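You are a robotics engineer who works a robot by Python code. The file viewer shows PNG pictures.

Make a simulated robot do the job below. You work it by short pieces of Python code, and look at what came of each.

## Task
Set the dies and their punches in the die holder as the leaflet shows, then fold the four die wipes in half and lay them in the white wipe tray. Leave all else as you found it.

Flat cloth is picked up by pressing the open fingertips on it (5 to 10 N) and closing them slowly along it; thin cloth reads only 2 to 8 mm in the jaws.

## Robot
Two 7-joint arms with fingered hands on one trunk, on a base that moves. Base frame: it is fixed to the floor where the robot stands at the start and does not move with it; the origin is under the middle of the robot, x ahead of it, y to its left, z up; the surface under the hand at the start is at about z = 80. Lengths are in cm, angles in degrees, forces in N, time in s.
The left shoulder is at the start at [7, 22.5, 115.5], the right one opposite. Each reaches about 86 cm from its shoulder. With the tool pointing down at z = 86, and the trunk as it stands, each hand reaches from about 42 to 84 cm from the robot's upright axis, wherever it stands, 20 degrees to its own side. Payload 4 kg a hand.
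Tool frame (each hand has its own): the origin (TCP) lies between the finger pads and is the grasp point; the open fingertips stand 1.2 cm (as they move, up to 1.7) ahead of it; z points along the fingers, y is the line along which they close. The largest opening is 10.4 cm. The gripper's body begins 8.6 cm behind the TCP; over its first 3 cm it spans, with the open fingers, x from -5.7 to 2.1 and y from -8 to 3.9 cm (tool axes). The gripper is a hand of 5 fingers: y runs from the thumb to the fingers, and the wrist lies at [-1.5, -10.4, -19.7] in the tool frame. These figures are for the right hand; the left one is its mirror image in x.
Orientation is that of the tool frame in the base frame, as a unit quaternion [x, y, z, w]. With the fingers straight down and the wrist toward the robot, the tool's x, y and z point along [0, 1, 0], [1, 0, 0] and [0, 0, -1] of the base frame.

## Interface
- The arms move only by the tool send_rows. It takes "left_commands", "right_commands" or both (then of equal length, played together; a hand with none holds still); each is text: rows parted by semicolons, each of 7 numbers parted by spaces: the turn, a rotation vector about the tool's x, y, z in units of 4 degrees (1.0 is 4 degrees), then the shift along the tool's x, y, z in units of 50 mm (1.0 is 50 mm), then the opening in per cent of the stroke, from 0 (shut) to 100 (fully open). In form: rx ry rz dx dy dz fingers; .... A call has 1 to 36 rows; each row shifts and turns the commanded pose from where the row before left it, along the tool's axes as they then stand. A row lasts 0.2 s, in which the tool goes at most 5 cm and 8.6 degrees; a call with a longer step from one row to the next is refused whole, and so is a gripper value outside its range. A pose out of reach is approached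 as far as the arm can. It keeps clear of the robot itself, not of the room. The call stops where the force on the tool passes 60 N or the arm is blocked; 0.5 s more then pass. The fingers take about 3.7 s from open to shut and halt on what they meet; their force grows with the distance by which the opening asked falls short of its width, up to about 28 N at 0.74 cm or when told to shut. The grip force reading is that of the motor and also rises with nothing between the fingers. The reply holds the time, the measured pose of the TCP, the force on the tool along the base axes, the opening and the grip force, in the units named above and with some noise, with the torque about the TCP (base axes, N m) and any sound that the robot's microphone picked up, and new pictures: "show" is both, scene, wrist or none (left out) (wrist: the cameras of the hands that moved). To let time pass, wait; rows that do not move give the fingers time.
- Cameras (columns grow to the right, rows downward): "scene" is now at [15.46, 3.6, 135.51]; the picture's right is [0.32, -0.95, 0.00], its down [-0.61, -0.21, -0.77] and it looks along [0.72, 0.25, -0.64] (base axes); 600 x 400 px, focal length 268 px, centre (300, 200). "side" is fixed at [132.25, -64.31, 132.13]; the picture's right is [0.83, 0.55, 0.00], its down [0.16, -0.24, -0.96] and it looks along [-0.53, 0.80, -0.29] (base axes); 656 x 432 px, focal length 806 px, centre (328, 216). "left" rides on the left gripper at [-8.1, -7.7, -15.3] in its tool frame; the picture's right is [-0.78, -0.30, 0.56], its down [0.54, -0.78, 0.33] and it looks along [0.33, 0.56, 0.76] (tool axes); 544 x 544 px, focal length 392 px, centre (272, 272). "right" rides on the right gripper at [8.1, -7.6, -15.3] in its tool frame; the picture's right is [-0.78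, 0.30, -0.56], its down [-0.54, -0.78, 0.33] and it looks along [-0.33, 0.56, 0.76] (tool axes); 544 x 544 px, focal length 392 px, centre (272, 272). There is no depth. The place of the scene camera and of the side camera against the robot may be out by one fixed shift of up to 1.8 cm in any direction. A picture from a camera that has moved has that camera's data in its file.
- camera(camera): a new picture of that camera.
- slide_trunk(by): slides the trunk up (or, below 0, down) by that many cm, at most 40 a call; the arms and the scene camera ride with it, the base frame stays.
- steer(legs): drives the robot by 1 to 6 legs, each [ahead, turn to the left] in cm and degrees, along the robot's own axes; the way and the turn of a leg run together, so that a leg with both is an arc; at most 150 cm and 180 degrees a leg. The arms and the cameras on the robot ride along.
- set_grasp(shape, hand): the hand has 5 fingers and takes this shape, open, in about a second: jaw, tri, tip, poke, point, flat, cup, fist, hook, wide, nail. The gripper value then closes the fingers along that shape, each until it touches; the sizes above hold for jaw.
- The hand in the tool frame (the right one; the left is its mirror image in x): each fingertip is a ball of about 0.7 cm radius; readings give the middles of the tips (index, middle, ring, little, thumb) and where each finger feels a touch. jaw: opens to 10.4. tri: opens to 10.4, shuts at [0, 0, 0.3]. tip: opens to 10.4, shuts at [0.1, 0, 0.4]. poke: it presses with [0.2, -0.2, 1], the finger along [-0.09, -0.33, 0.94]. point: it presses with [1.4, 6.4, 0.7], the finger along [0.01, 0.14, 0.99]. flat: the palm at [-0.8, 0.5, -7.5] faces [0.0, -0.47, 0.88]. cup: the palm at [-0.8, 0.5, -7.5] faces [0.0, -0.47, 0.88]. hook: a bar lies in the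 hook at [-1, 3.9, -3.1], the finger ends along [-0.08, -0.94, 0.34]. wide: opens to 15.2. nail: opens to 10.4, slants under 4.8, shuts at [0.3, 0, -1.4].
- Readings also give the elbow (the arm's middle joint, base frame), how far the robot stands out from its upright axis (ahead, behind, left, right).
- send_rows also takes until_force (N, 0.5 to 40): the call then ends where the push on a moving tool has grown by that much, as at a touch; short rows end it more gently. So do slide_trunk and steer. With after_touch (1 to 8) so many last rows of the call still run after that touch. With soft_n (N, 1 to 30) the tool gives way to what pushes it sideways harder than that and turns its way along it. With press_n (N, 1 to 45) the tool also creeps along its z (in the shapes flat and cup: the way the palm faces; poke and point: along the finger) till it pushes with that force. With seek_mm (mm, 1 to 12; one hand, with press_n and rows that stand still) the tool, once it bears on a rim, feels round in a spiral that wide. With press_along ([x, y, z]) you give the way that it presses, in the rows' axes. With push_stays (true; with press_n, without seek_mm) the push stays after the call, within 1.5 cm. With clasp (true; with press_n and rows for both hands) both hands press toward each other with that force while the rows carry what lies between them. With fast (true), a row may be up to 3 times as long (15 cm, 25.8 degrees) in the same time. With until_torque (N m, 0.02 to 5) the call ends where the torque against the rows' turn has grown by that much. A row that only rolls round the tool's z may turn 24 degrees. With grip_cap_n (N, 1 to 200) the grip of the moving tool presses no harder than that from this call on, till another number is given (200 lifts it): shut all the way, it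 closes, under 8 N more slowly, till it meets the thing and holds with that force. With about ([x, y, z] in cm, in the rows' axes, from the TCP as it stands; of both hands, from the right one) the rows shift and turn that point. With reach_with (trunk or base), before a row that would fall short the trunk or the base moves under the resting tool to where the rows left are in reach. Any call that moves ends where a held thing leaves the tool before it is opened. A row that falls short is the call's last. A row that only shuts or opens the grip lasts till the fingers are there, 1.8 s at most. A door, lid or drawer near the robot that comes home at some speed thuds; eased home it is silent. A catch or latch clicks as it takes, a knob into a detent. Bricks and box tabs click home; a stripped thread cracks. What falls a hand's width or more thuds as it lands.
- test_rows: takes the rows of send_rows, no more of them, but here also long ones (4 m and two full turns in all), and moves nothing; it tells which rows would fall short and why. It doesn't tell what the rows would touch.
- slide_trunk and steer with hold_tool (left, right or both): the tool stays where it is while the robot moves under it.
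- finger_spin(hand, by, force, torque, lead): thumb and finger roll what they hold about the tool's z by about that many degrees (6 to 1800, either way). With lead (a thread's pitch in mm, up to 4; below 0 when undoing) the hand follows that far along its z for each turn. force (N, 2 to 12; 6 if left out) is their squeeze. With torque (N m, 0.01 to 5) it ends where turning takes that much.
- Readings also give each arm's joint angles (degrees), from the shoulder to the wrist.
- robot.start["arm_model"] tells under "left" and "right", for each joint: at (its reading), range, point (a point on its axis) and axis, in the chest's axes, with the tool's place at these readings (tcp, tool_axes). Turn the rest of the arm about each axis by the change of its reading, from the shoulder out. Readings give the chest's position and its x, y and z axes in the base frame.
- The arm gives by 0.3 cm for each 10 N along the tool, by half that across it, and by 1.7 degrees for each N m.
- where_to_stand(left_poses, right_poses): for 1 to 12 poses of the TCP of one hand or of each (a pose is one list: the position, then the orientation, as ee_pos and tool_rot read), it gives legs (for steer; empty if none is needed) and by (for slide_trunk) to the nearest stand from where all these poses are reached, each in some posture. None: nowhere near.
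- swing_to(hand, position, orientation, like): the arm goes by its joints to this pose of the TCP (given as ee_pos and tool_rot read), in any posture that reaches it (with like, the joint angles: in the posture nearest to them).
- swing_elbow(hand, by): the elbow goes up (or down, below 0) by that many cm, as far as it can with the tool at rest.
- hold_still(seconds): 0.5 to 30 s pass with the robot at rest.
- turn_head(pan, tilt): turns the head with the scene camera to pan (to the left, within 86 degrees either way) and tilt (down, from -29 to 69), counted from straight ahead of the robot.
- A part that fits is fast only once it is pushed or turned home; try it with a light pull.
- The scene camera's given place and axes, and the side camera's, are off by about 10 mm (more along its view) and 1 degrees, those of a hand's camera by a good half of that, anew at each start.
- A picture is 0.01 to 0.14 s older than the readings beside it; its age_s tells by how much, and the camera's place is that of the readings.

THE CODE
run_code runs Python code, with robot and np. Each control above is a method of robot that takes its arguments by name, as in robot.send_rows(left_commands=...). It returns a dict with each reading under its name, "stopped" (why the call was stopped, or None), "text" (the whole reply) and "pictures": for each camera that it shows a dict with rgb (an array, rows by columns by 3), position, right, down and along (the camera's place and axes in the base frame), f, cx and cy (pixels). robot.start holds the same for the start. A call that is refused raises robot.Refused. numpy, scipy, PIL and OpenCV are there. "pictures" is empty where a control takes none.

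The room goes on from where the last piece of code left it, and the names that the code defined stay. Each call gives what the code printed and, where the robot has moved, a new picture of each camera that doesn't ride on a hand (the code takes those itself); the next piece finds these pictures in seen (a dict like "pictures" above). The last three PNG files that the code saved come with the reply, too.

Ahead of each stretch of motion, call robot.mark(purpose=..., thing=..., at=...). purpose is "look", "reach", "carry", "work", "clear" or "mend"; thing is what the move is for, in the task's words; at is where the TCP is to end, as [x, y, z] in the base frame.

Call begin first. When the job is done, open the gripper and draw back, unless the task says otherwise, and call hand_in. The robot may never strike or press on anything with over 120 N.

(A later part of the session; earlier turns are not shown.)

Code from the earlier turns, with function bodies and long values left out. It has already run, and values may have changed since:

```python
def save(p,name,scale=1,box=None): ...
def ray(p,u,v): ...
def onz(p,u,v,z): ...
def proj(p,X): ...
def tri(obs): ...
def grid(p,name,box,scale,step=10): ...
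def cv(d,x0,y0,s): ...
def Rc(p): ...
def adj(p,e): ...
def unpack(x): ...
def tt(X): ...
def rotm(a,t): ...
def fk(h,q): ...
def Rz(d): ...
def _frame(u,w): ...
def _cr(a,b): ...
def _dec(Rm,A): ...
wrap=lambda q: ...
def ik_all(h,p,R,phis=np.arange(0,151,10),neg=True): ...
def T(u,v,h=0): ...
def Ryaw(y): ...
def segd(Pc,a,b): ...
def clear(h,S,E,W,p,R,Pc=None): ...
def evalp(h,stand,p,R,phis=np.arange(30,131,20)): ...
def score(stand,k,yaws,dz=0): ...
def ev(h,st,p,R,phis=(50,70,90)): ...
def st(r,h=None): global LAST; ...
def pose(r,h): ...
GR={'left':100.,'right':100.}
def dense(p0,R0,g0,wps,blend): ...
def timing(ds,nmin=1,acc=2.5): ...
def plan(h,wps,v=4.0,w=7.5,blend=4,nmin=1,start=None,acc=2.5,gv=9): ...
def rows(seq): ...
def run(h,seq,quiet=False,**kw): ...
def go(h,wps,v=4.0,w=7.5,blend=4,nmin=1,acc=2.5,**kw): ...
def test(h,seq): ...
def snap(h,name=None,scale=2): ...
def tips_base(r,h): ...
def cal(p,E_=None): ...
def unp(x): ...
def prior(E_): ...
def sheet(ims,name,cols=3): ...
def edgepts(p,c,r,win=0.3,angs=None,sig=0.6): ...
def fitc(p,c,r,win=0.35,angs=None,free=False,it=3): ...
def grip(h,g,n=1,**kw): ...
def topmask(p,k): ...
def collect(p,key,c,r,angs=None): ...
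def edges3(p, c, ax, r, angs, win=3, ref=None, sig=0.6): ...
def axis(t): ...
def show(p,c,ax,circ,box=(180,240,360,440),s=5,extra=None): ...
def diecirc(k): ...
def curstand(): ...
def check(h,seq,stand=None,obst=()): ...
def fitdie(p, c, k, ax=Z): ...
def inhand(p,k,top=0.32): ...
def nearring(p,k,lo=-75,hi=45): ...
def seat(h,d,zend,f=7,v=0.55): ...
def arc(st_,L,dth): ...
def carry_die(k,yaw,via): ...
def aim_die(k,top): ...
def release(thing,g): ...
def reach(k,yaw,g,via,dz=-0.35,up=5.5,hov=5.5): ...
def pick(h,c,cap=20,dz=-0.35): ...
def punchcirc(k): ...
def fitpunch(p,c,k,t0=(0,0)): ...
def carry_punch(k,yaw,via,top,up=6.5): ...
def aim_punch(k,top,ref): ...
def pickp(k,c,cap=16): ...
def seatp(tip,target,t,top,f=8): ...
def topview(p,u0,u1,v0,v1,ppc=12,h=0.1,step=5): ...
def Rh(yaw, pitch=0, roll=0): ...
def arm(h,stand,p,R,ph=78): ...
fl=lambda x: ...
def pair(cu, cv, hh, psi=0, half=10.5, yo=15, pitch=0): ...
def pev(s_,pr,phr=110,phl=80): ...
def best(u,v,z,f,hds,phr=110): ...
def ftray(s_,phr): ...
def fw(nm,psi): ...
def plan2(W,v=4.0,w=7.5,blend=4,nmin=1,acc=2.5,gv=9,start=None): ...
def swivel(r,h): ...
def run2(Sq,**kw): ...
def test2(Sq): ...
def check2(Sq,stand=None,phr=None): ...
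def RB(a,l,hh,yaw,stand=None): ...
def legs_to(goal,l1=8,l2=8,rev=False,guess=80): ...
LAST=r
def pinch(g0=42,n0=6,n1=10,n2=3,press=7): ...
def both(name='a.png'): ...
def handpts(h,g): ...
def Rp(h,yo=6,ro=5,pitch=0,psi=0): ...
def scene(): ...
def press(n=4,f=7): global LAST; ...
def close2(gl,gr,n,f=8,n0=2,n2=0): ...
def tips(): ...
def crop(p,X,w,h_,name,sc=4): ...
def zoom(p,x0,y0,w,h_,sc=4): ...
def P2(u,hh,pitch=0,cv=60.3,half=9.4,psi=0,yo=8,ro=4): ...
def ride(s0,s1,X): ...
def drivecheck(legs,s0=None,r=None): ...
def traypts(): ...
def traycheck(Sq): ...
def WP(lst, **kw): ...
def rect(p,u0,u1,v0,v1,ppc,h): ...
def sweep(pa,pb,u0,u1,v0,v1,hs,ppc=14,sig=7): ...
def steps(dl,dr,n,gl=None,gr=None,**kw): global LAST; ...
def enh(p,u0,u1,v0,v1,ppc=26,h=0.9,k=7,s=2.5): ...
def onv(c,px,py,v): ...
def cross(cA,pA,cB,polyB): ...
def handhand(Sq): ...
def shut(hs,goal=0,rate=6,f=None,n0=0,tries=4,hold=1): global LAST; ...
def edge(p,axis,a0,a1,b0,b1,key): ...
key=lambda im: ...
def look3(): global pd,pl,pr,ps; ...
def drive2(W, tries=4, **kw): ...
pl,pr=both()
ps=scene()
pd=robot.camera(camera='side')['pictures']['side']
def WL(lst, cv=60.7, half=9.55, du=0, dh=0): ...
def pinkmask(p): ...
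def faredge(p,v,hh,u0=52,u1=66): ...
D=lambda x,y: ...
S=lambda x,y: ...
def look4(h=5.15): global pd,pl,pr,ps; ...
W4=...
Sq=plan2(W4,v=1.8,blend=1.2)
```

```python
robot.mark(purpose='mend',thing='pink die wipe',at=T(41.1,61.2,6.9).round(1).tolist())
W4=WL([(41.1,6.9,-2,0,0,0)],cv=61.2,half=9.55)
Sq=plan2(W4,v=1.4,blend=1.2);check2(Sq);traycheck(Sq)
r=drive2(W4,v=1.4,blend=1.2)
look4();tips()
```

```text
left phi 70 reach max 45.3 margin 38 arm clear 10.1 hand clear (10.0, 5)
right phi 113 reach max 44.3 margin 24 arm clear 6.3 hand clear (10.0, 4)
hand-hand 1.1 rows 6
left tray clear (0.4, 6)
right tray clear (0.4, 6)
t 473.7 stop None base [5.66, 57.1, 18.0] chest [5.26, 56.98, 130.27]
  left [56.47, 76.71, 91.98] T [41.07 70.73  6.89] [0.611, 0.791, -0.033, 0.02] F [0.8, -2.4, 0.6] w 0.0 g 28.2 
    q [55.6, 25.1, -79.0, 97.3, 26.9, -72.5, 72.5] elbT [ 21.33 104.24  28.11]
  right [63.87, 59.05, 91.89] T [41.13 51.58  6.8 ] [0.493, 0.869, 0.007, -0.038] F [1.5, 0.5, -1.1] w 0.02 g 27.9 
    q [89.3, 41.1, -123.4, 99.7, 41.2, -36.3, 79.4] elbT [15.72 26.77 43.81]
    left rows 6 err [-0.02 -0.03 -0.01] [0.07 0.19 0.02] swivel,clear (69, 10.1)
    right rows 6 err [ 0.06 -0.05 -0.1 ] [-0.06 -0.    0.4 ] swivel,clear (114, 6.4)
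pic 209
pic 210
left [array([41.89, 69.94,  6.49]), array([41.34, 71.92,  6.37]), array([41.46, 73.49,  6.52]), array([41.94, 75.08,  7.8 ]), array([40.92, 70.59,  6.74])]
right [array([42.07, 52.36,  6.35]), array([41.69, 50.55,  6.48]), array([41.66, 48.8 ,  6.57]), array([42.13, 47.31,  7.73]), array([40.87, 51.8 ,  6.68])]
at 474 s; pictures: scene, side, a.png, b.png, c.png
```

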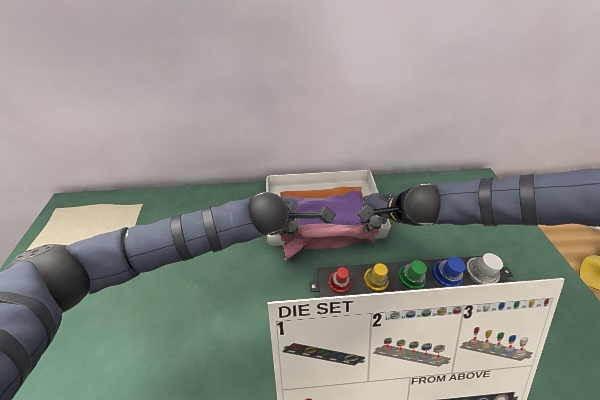

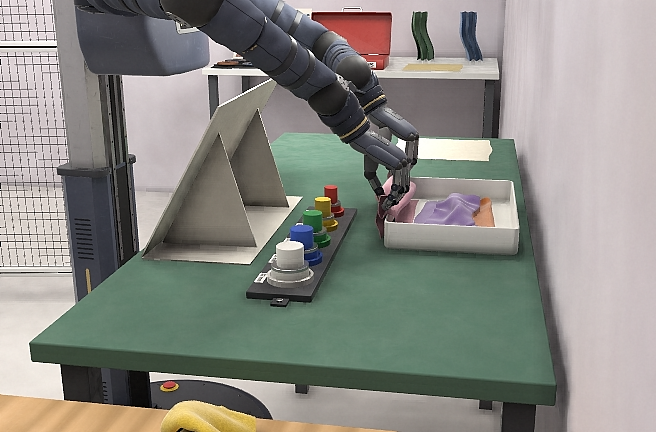

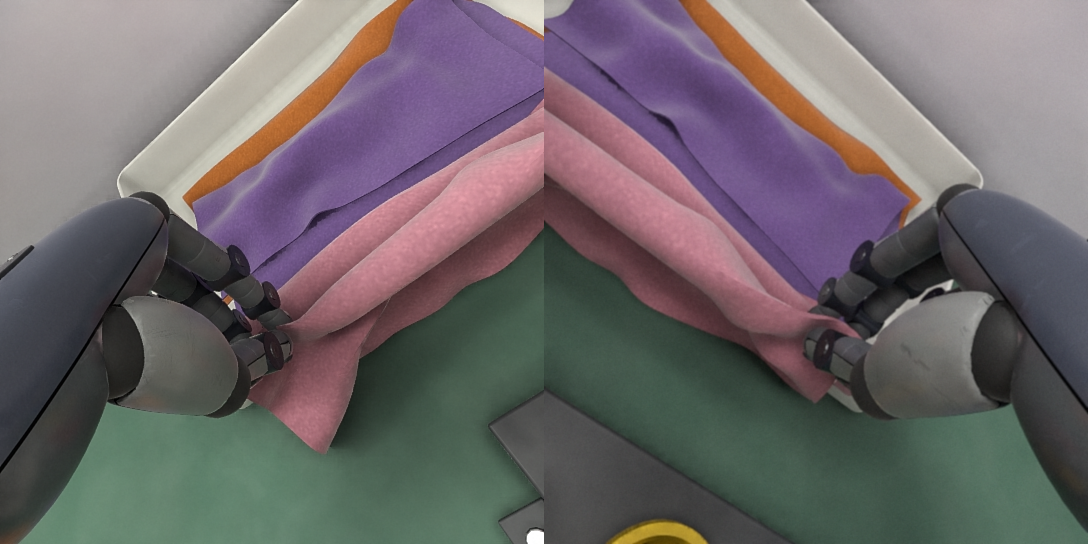

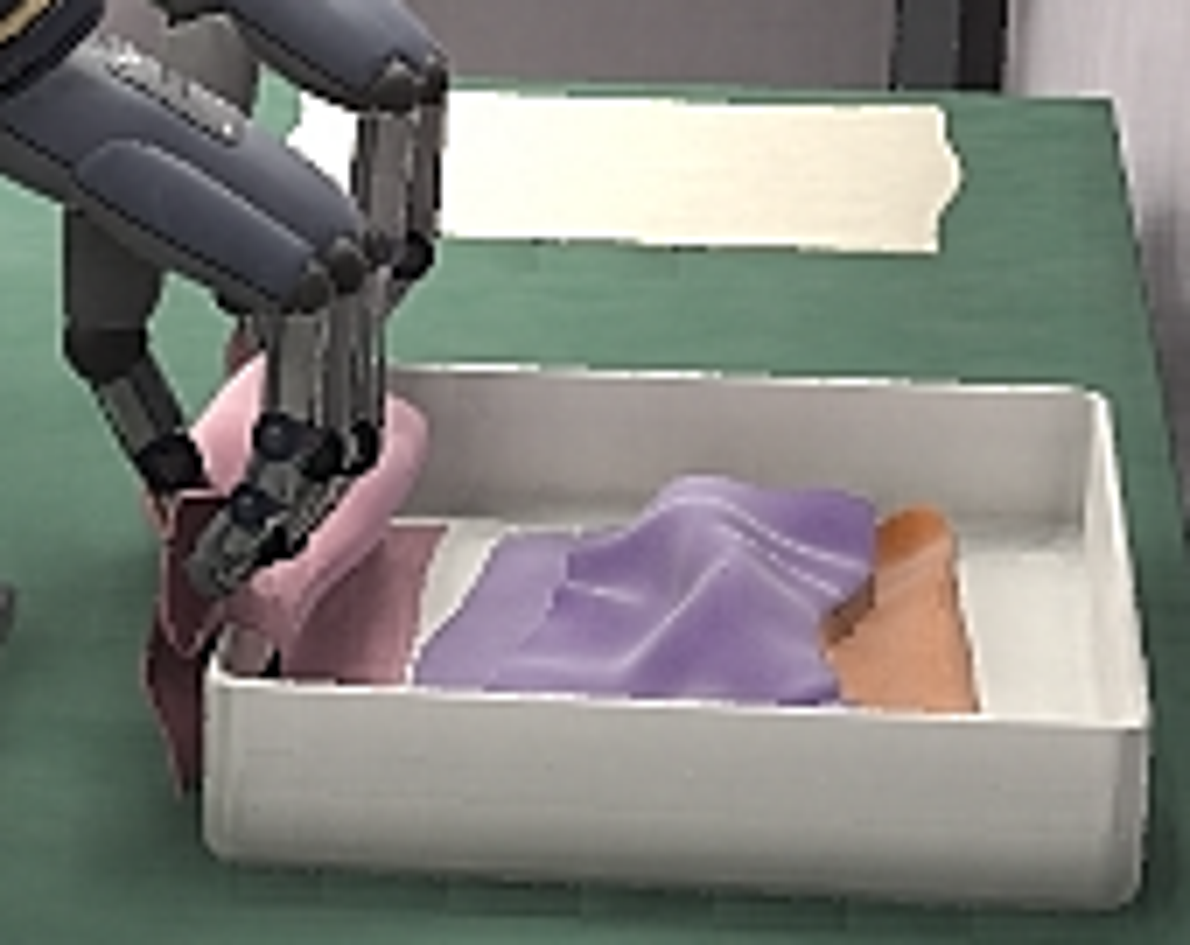

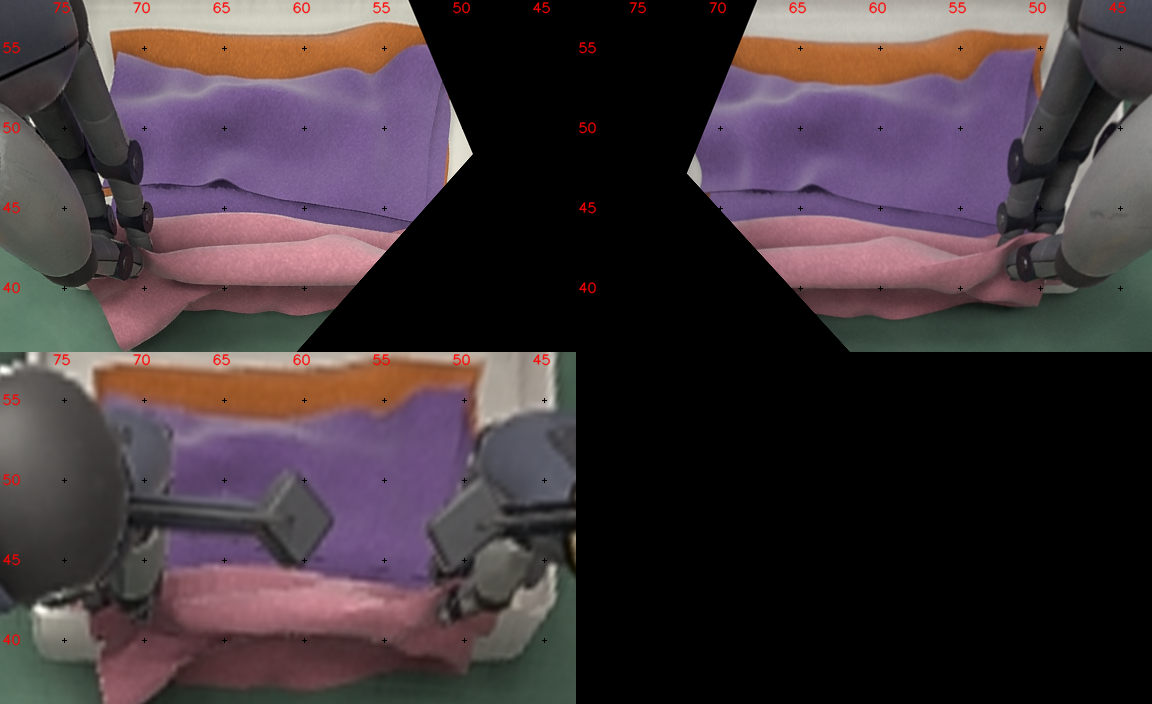

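```python
robot.mark(purpose='mend',thing='pink die wipe',at=T(42.2,61.2,9.8).round(1).tolist())
W4=WL([(41.3,7.2,-2,14,0,0),(41.8,8.6,-1,34,0,0),(42.2,9.8,0,56,0,0)],cv=61.2,half=9.55)
Sq=plan2(W4,v=1.0,blend=1.0,gv=5.5);check2(Sq);traycheck(Sq)
r=drive2(W4,v=1.0,blend=1.0,gv=5.5)
look4();tips()
```

```text
left phi 69 reach max 45.3 margin 41 arm clear 10.1 hand clear (10.0, 0)
right phi 114 reach max 44.4 margin 23 arm clear 6.4 hand clear (10.1, 0)
hand-hand 1.1 rows 13
left tray clear (0.4, 0)
right tray clear (0.3, 0)
t 477.2 stop None base [5.66, 57.1, 18.0] chest [5.27, 56.97, 130.26]
  left [57.45, 77.16, 94.88] T [42.15 70.77  9.79] [0.611, 0.79, -0.021, 0.034] F [1.7, -0.6, -1.0] w 5.75 g 0.1 
    q [57.4, 25.8, -77.2, 99.2, 27.4, -73.9, 71.8] elbT [ 21.8  104.58  29.11]
  right [64.85, 59.53, 94.94] T [42.22 51.65  9.85] [0.497, 0.867, 0.018, -0.029] F [0.0, 1.0, -3.8] w 5.69 g 0.0 
    q [92.4, 41.8, -122.2, 101.2, 43.8, -38.2, 77.8] elbT [15.51 26.54 45.21]
    left rows 13 err [-0.06 -0.01 -0.01] [-0.6  -0.08  0.02] swivel,clear (69, 10.8)
    right rows 13 err [0.02 0.01 0.05] [-0.26  0.34 -0.17] swivel,clear (113, 8.1)
pic 211
pic 212
left [array([45.64, 69.62,  9.47]), array([45.93, 71.38,  9.32]), array([46.02, 73.1 ,  9.61]), array([46.57, 74.5 , 10.68]), array([38.43, 71.21,  9.37])]
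right [array([45.71, 52.78,  9.48]), array([45.95, 51.03,  9.39]), array([46.27, 49.35,  9.71]), array([46.69, 47.84, 10.77]), array([38.6 , 51.15,  9.58])]
at 477 s; pictures: scene, side, a.png, b.png, c.png
```

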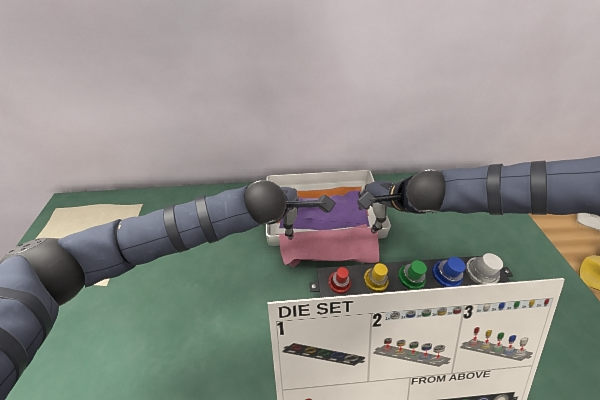

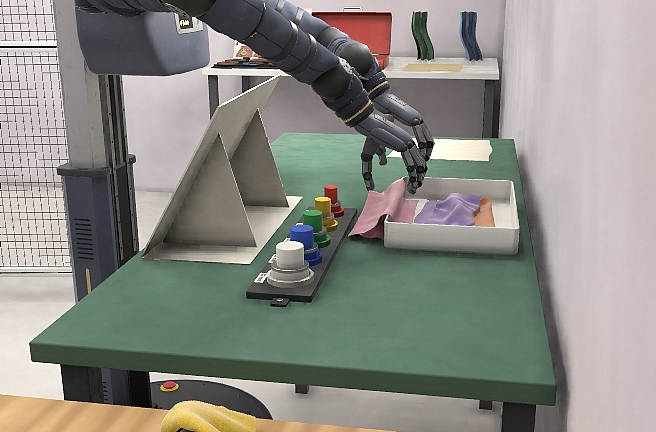

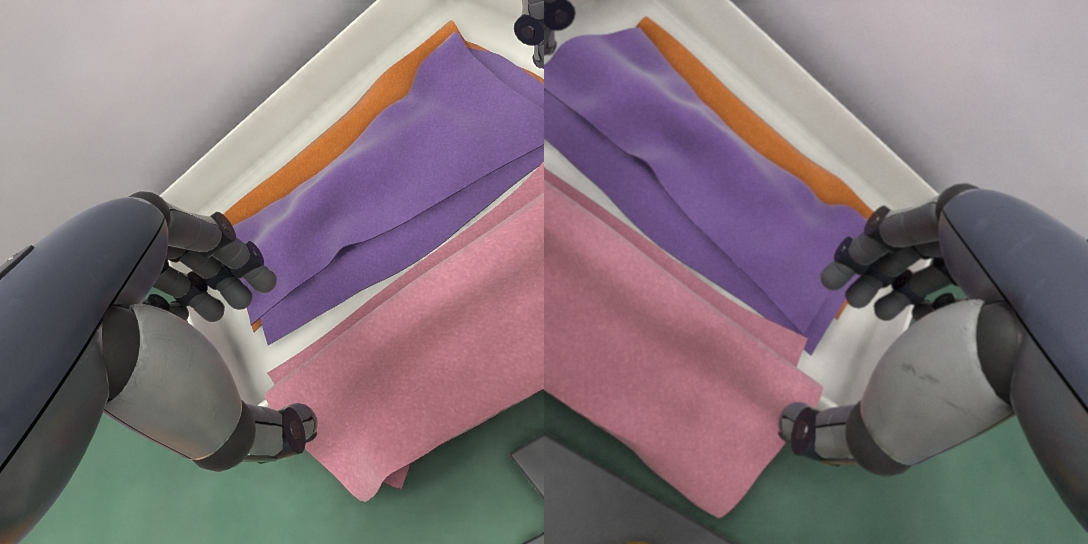

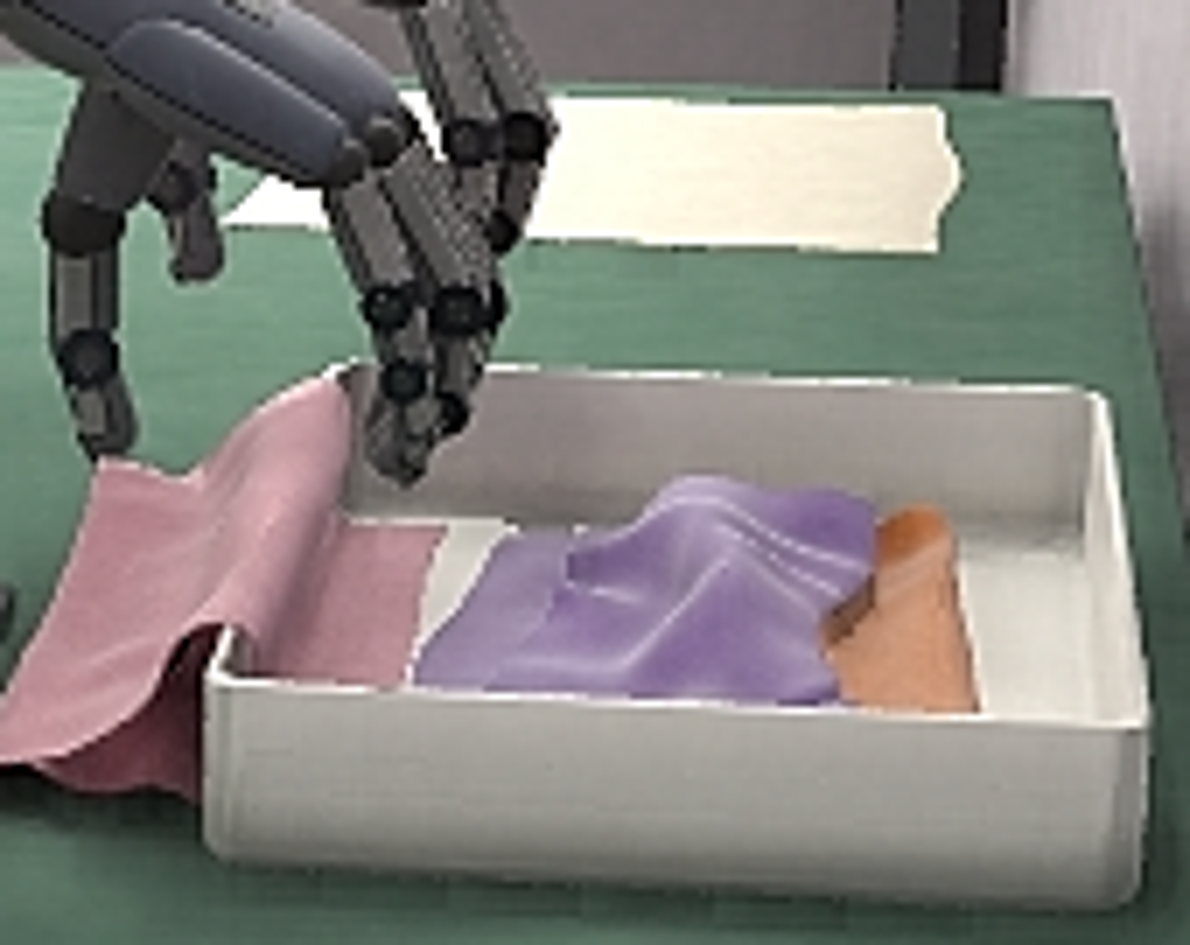

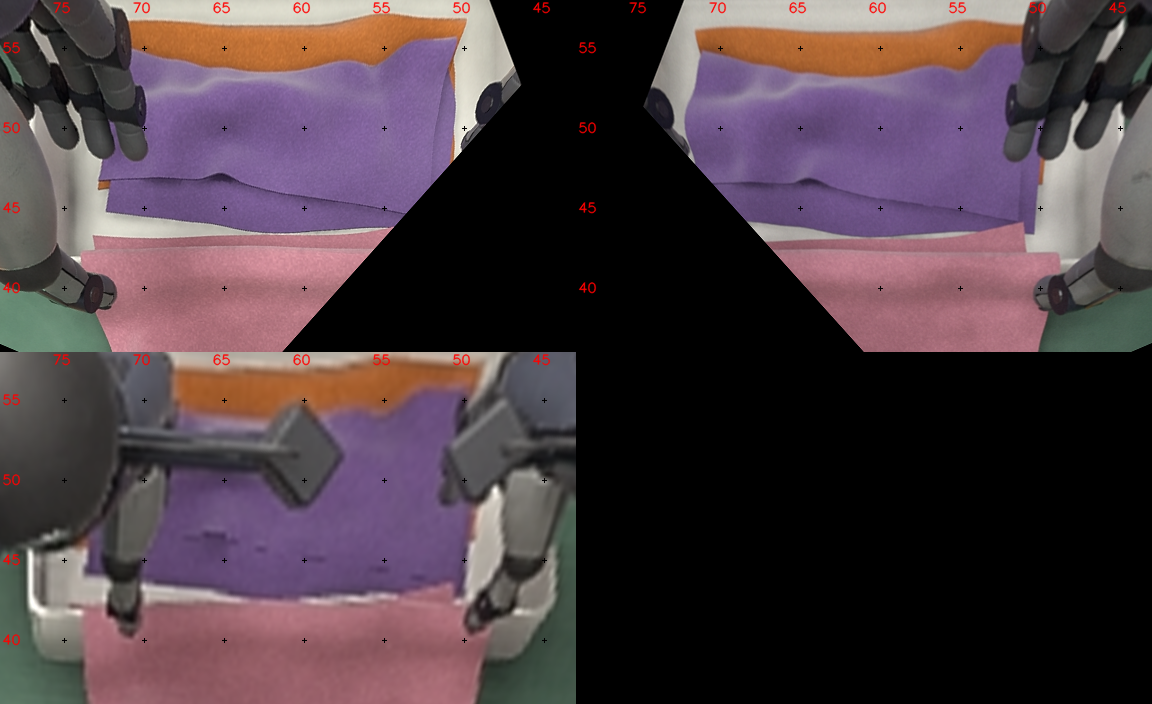

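```python
robot.mark(purpose='mend',thing='pink die wipe',at=T(41.85,61.2,4.3).round(1).tolist())
W4=WL([(42.0,7.0,0,36,-0.2,0),(41.95,4.3,0,24,-0.2,0),(41.95,4.3,0,13,-0.2,0)],cv=61.2,half=9.55)
Sq=plan2(W4,v=1.2,blend=0.5,gv=5.5);check2(Sq);traycheck(Sq)
r=drive2(W4,v=1.2,blend=0.5,gv=5.5,)
look4();tips()
```

```text
left phi 69 reach max 46.7 margin 41 arm clear 10.2 hand clear (10.2, 5)
right phi 113 reach max 45.5 margin 24 arm clear 4.6 hand clear (10.0, 5)
hand-hand 1.1 rows 11
left tray clear (0.0, 11)
right tray clear (0.2, 11)
t 480.8 stop None base [5.66, 57.1, 18.1] chest [5.24, 56.96, 129.94]
  left [57.3, 77.17, 89.47] T [42.01 70.83  4.38] [0.611, 0.791, -0.012, 0.03] F [0.8, -2.1, 0.3] w 1.05 g 1.6 
    q [53.9, 24.5, -80.4, 94.3, 22.1, -68.9, 73.6] elbT [ 20.77 103.93  26.91]
  right [64.45, 59.41, 89.48] T [41.81 51.69  4.39] [0.497, 0.867, 0.023, -0.025] F [3.2, 0.9, -0.9] w 1.24 g 2.3 
    q [84.6, 40.3, -121.3, 97.2, 33.9, -36.3, 83.5] elbT [15.87 27.14 41.31]
    left rows 11 err [0.02 0.1  0.08] [ 0.5  -0.34  0.12] swivel,clear (70, 10.2)
    right rows 11 err [0.04 0.06 0.09] [ 0.01 -0.35 -0.19] swivel,clear (112, 4.5)
pic 213
pic 214
left [array([42.95, 70.02,  4.03]), array([43.43, 71.77,  4.  ]), array([43.26, 73.52,  4.11]), array([43.66, 75.05,  5.26]), array([40.92, 70.88,  4.18])]
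right [array([43.  , 52.44,  4.09]), array([43.22, 50.84,  4.14]), array([43.1 , 49.01,  4.13]), array([43.43, 47.65,  5.34]), array([40.85, 51.7 ,  4.2 ])]
at 481 s; pictures: scene, side, a.png, b.png, c.png
```

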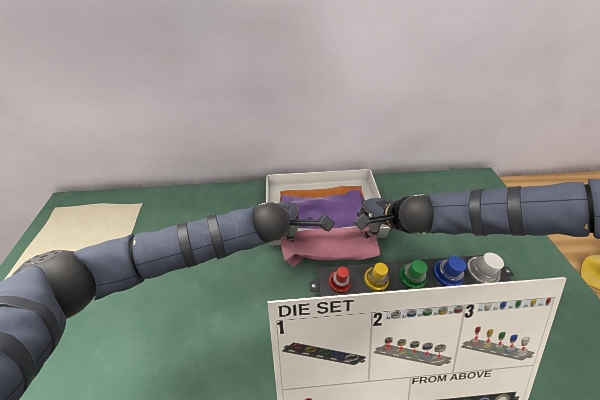

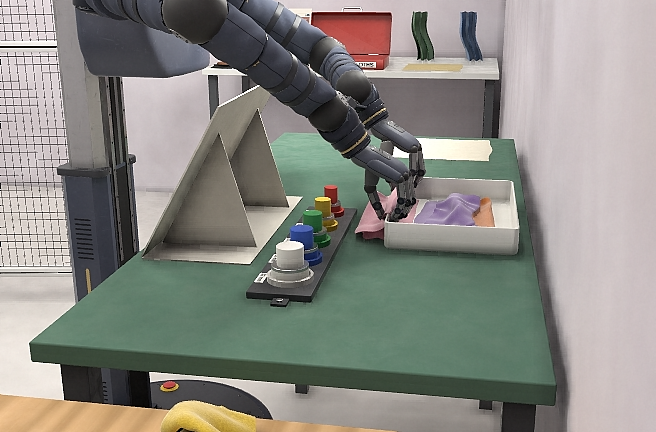

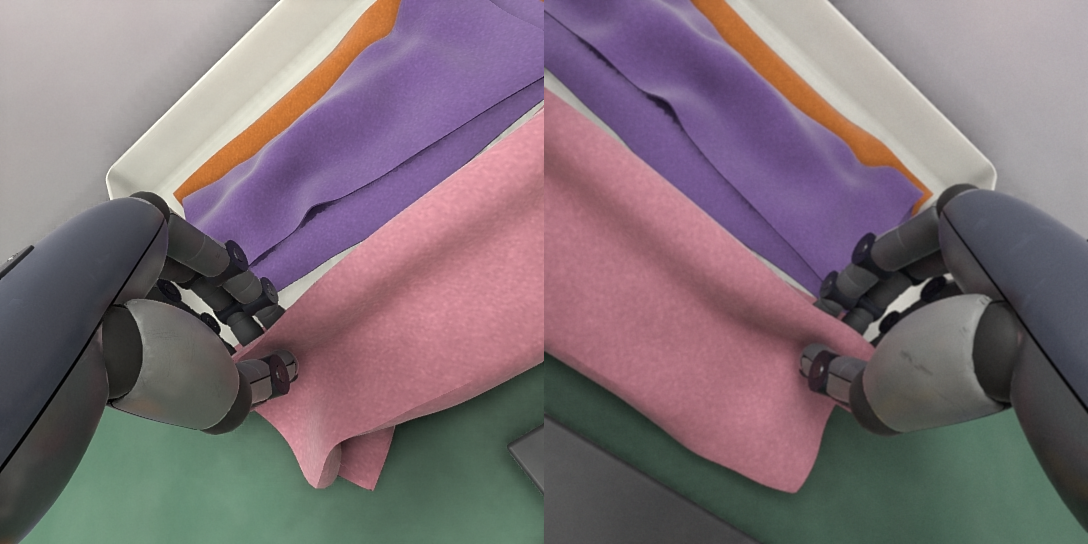

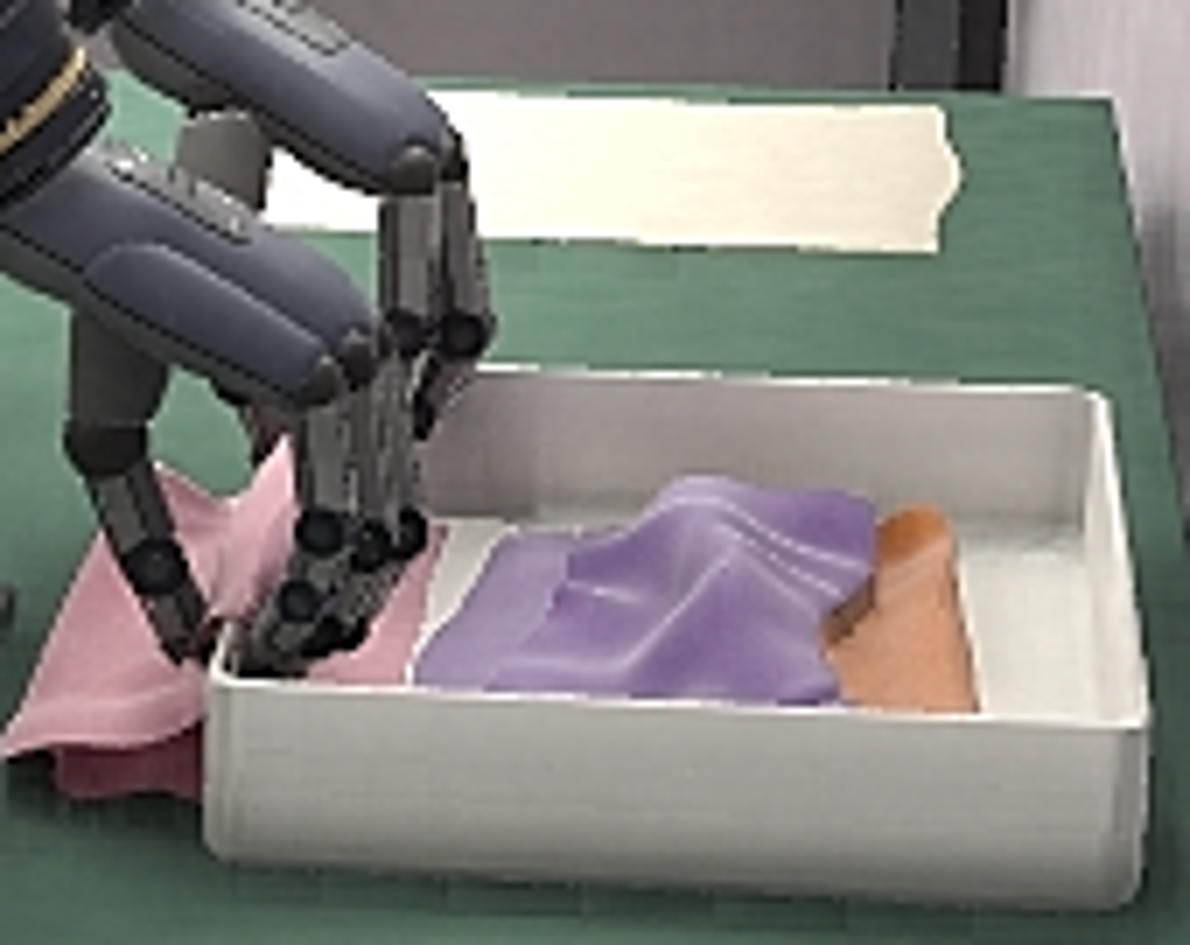

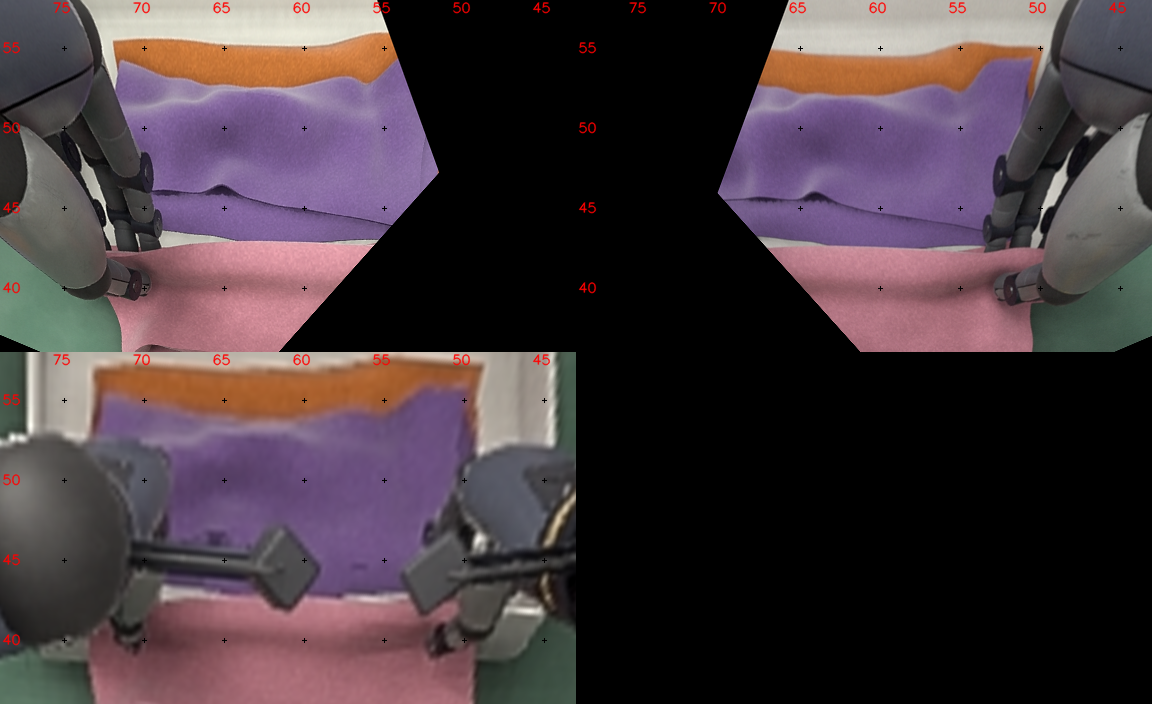

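```python
print(LAST['text'])
print([k for k in LAST.keys()])
```

```text
time_s: 480.8
left_ee_pos: [57.3, 77.17, 89.47]
left_tool_rot: [0.611, 0.791, -0.012, 0.03]
left_wrist_force: [0.8, -2.1, 0.3]
left_mean force: [0.21, -1.75, 0.29]
left_torque: [0.41, 0.16, 0.24]
left_gripper_width: 1.05
left_grip_force: 1.6
left_shape: jaw
left_fingertips: [[-0.65, 1.04, 0.41], [1.15, 1.27, 0.33], [2.85, 0.86, 0.11], [4.34, 1.07, -1.13], [-0.09, -1.09, 0.19]]
left_joint angles: [53.9, 24.5, -80.4, 94.3, 22.1, -68.9, 73.6]
left_elbow: [25.0, 99.6, 112.0]
right_ee_pos: [64.45, 59.41, 89.48]
right_tool_rot: [0.497, 0.867, 0.023, -0.025]
right_wrist_force: [3.2, 0.9, -0.9]
right_mean force: [1.35, 0.14, 0.97]
right_torque: [0.08, 0.38, 0.2]
right_gripper_width: 1.24
right_grip_force: 2.3
right_shape: jaw
right_fingertips: [[0.56, 1.28, 0.36], [-1.05, 1.28, 0.2], [-2.84, 0.91, 0.09], [-4.15, 1.07, -1.21], [0.13, -0.95, 0.19]]
right_joint angles: [84.6, 40.3, -121.3, 97.2, 33.9, -36.3, 83.5]
right_elbow: [49.9, 26.8, 126.4]
left joints allow a turn about the tool's z of: [50.0, -130.0]
right joints allow a turn about the tool's z of: [160.0, -30.0]
trunk travel left (down, up): [-79.7, 14.3]
robot x, y, heading: [5.66, 57.1, 18.1]
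stands out: [63.0, 27.0, 41.0, 50.0]
chest position: [5.24, 56.96, 129.94]
chest axes: [[0.9502, 0.3116, 0.0001], [-0.3116, 0.9502, 0.0], [-0.0001, 0.0, 1.0]]
head pan, tilt: [0.0, 48.1]
stops so far: 1, the hardest at 82 N
['stopped', 'text', 'time_s', 'left_ee_pos', 'left_tool_rot', 'left_wrist_force', 'left_mean force', 'left_torque', 'left_gripper_width', 'left_grip_force', 'left_shape', 'left_fingertips', 'left_joint angles', 'left_elbow', 'right_ee_pos', 'right_tool_rot', 'right_wrist_force', 'right_mean force', 'right_torque', 'right_gripper_width', 'right_grip_force', 'right_shape', 'right_fingertips', 'right_joint angles', 'right_elbow', "left joints allow a turn about the tool's z of", "right joints allow a turn about the tool's z of", 'trunk travel left (down, up)', 'robot x, y, heading', 'stands out', 'chest position', 'chest axes', 'head pan, tilt', 'stops so far', 'pictures']
at 481 s; pictures: none, as the robot has not moved
```

```python
robot.mark(purpose='mend',thing='pink die wipe',at=T(41.85,61.2,4.4).round(1).tolist())
rw='; '.join(['0 0 0 0 0 0 0']*3)
r=robot.send_rows(left_commands=rw,right_commands=rw,grip_cap_n=2);LAST=r;GR['left']=GR['right']=0
print(r['text'].split('left joints')[0])
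look4()
```

```text
time_s: 482.2
left_ee_pos: [57.37, 77.13, 89.44]
left_tool_rot: [0.611, 0.791, -0.012, 0.029]
left_wrist_force: [0.1, -2.4, -0.3]
left_mean force: [0.58, -2.06, -0.55]
left_torque: [0.37, -0.01, 0.3]
left_gripper_width: 0.99
left_grip_force: 1.8
left_shape: jaw
left_fingertips: [[-0.54, 1.09, 0.3], [1.12, 1.12, 0.31], [2.82, 0.68, 0.12], [4.25, 0.7, -1.24], [0.0, -1.18, 0.32]]
left_joint angles: [53.9, 24.3, -80.4, 94.1, 22.1, -68.9, 73.5]
left_elbow: [25.1, 99.6, 112.0]
right_ee_pos: [64.43, 59.4, 89.39]
right_tool_rot: [0.497, 0.867, 0.022, -0.026]
right_wrist_force: [3.6, 1.0, -1.2]
right_mean force: [3.57, 1.13, -1.89]
right_torque: [0.17, 0.48, 0.24]
right_gripper_width: 0.94
right_grip_force: 1.6
right_shape: jaw
right_fingertips: [[0.56, 1.28, 0.36], [-1.09, 1.21, 0.43], [-2.89, 0.89, -0.01], [-4.15, 0.94, -1.22], [0.03, -1.08, 0.34]]
right_joint angles: [84.6, 40.3, -121.4, 97.2, 33.9, -36.2, 83.4]
right_elbow: [49.9, 26.8, 126.4]

pic 215
pic 216
at 482 s; pictures: scene, side, a.png, b.png, c.png
```

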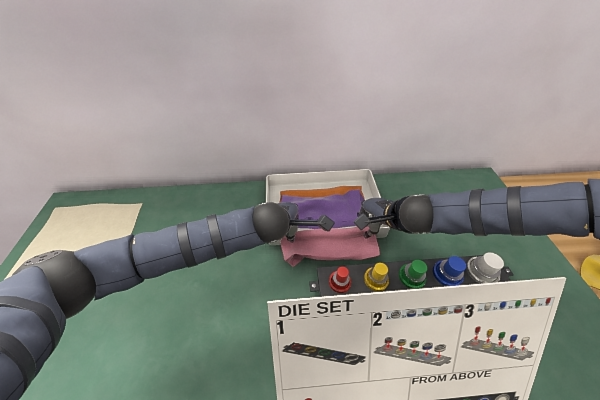

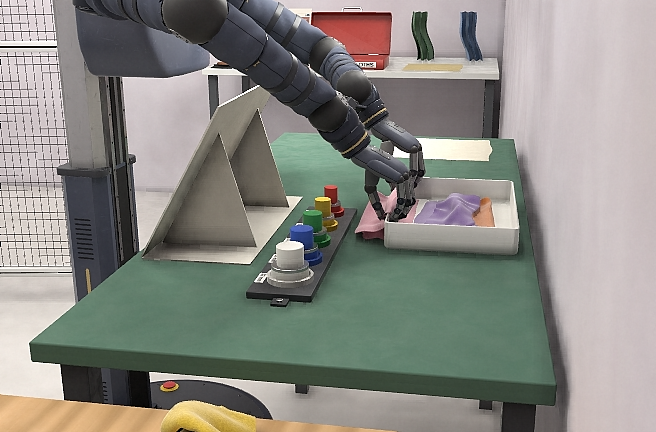

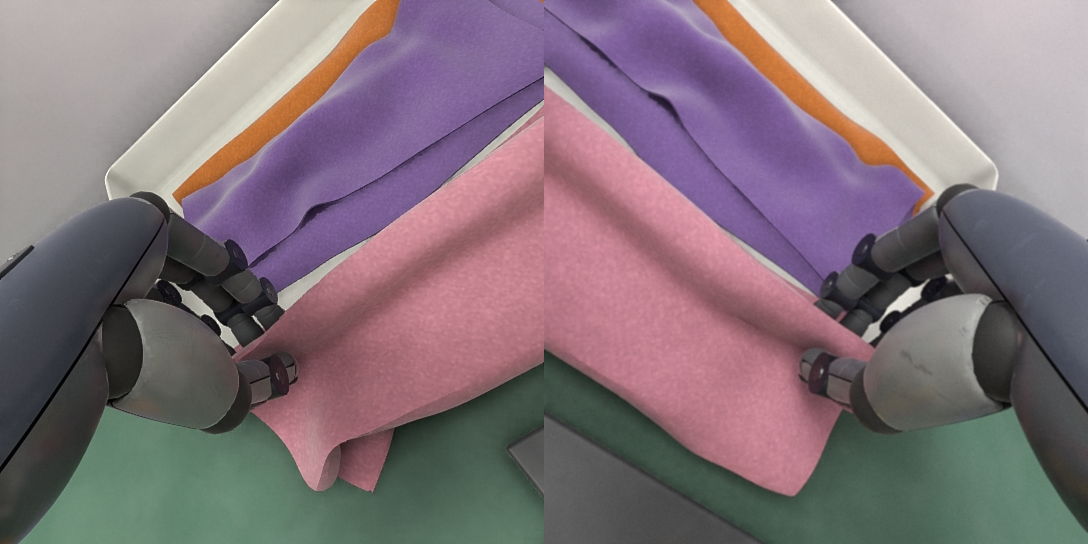

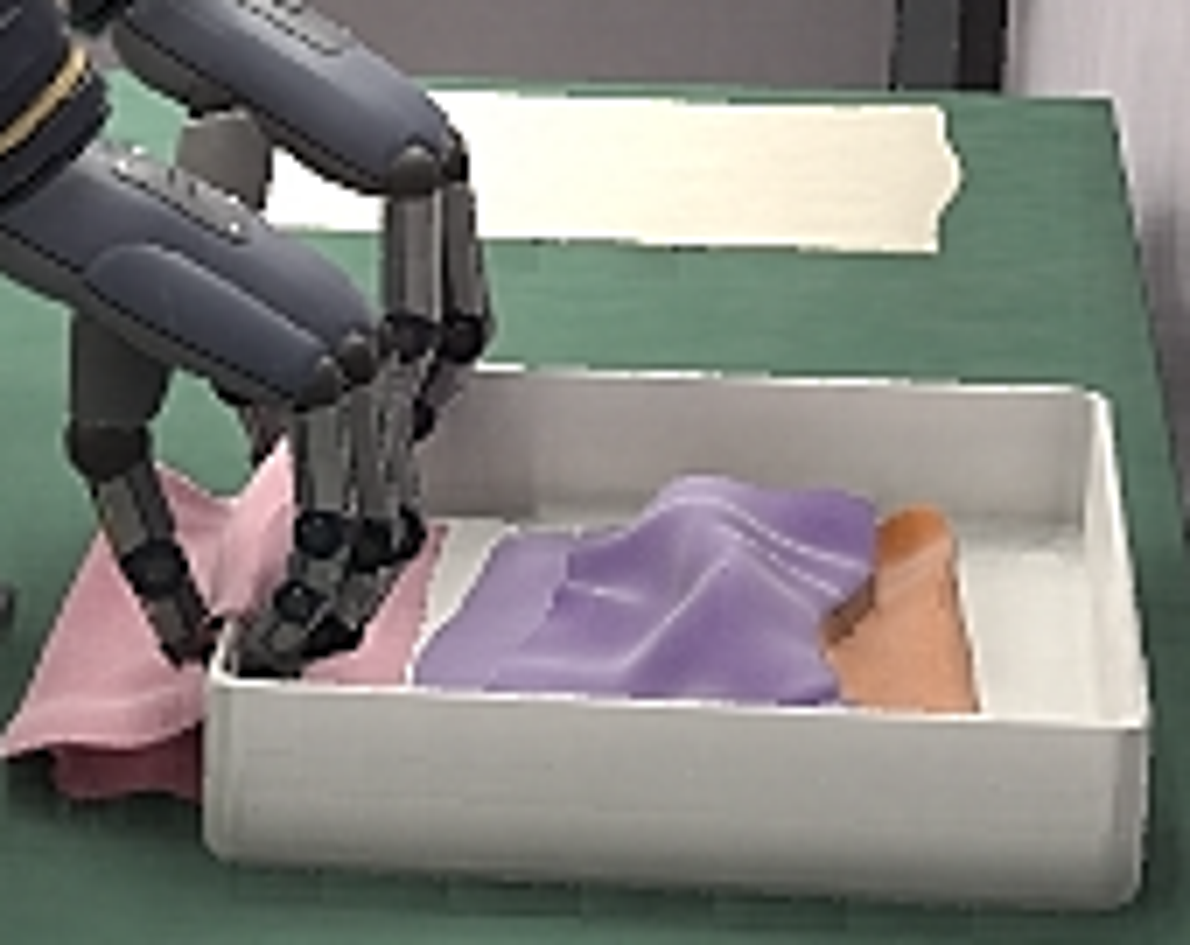

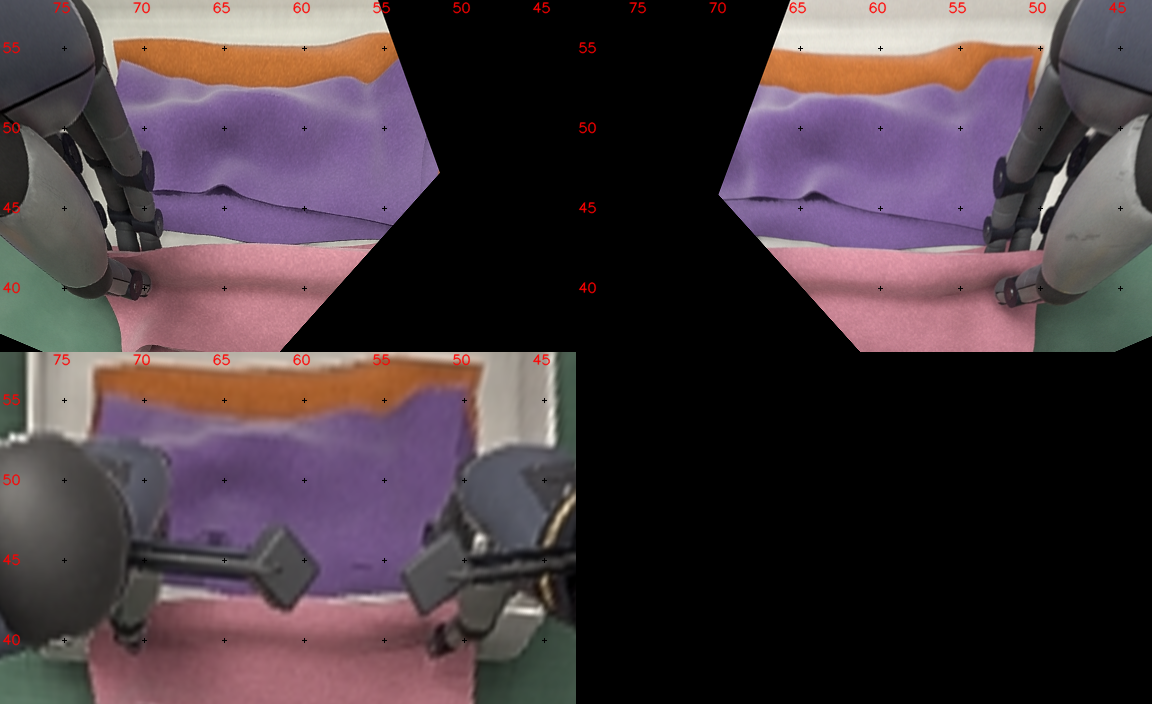

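```python
robot.mark(purpose='mend',thing='pink die wipe',at=T(41.9,61.2,6.8).round(1).tolist())
r=steps((0,0,1.0),(0,0,1.0),3)
look4()
```

```text
t 483.3 None [(array([42.07, 70.8 ,  5.33]), [-0.7, -2.0, -1.0], 0.9, 2.2), (array([41.77, 51.66,  5.26]), [2.4, 1.5, -2.4], 0.92, 2.2)]
pic 217
pic 218
at 483 s; pictures: scene, side, a.png, b.png, c.png
```

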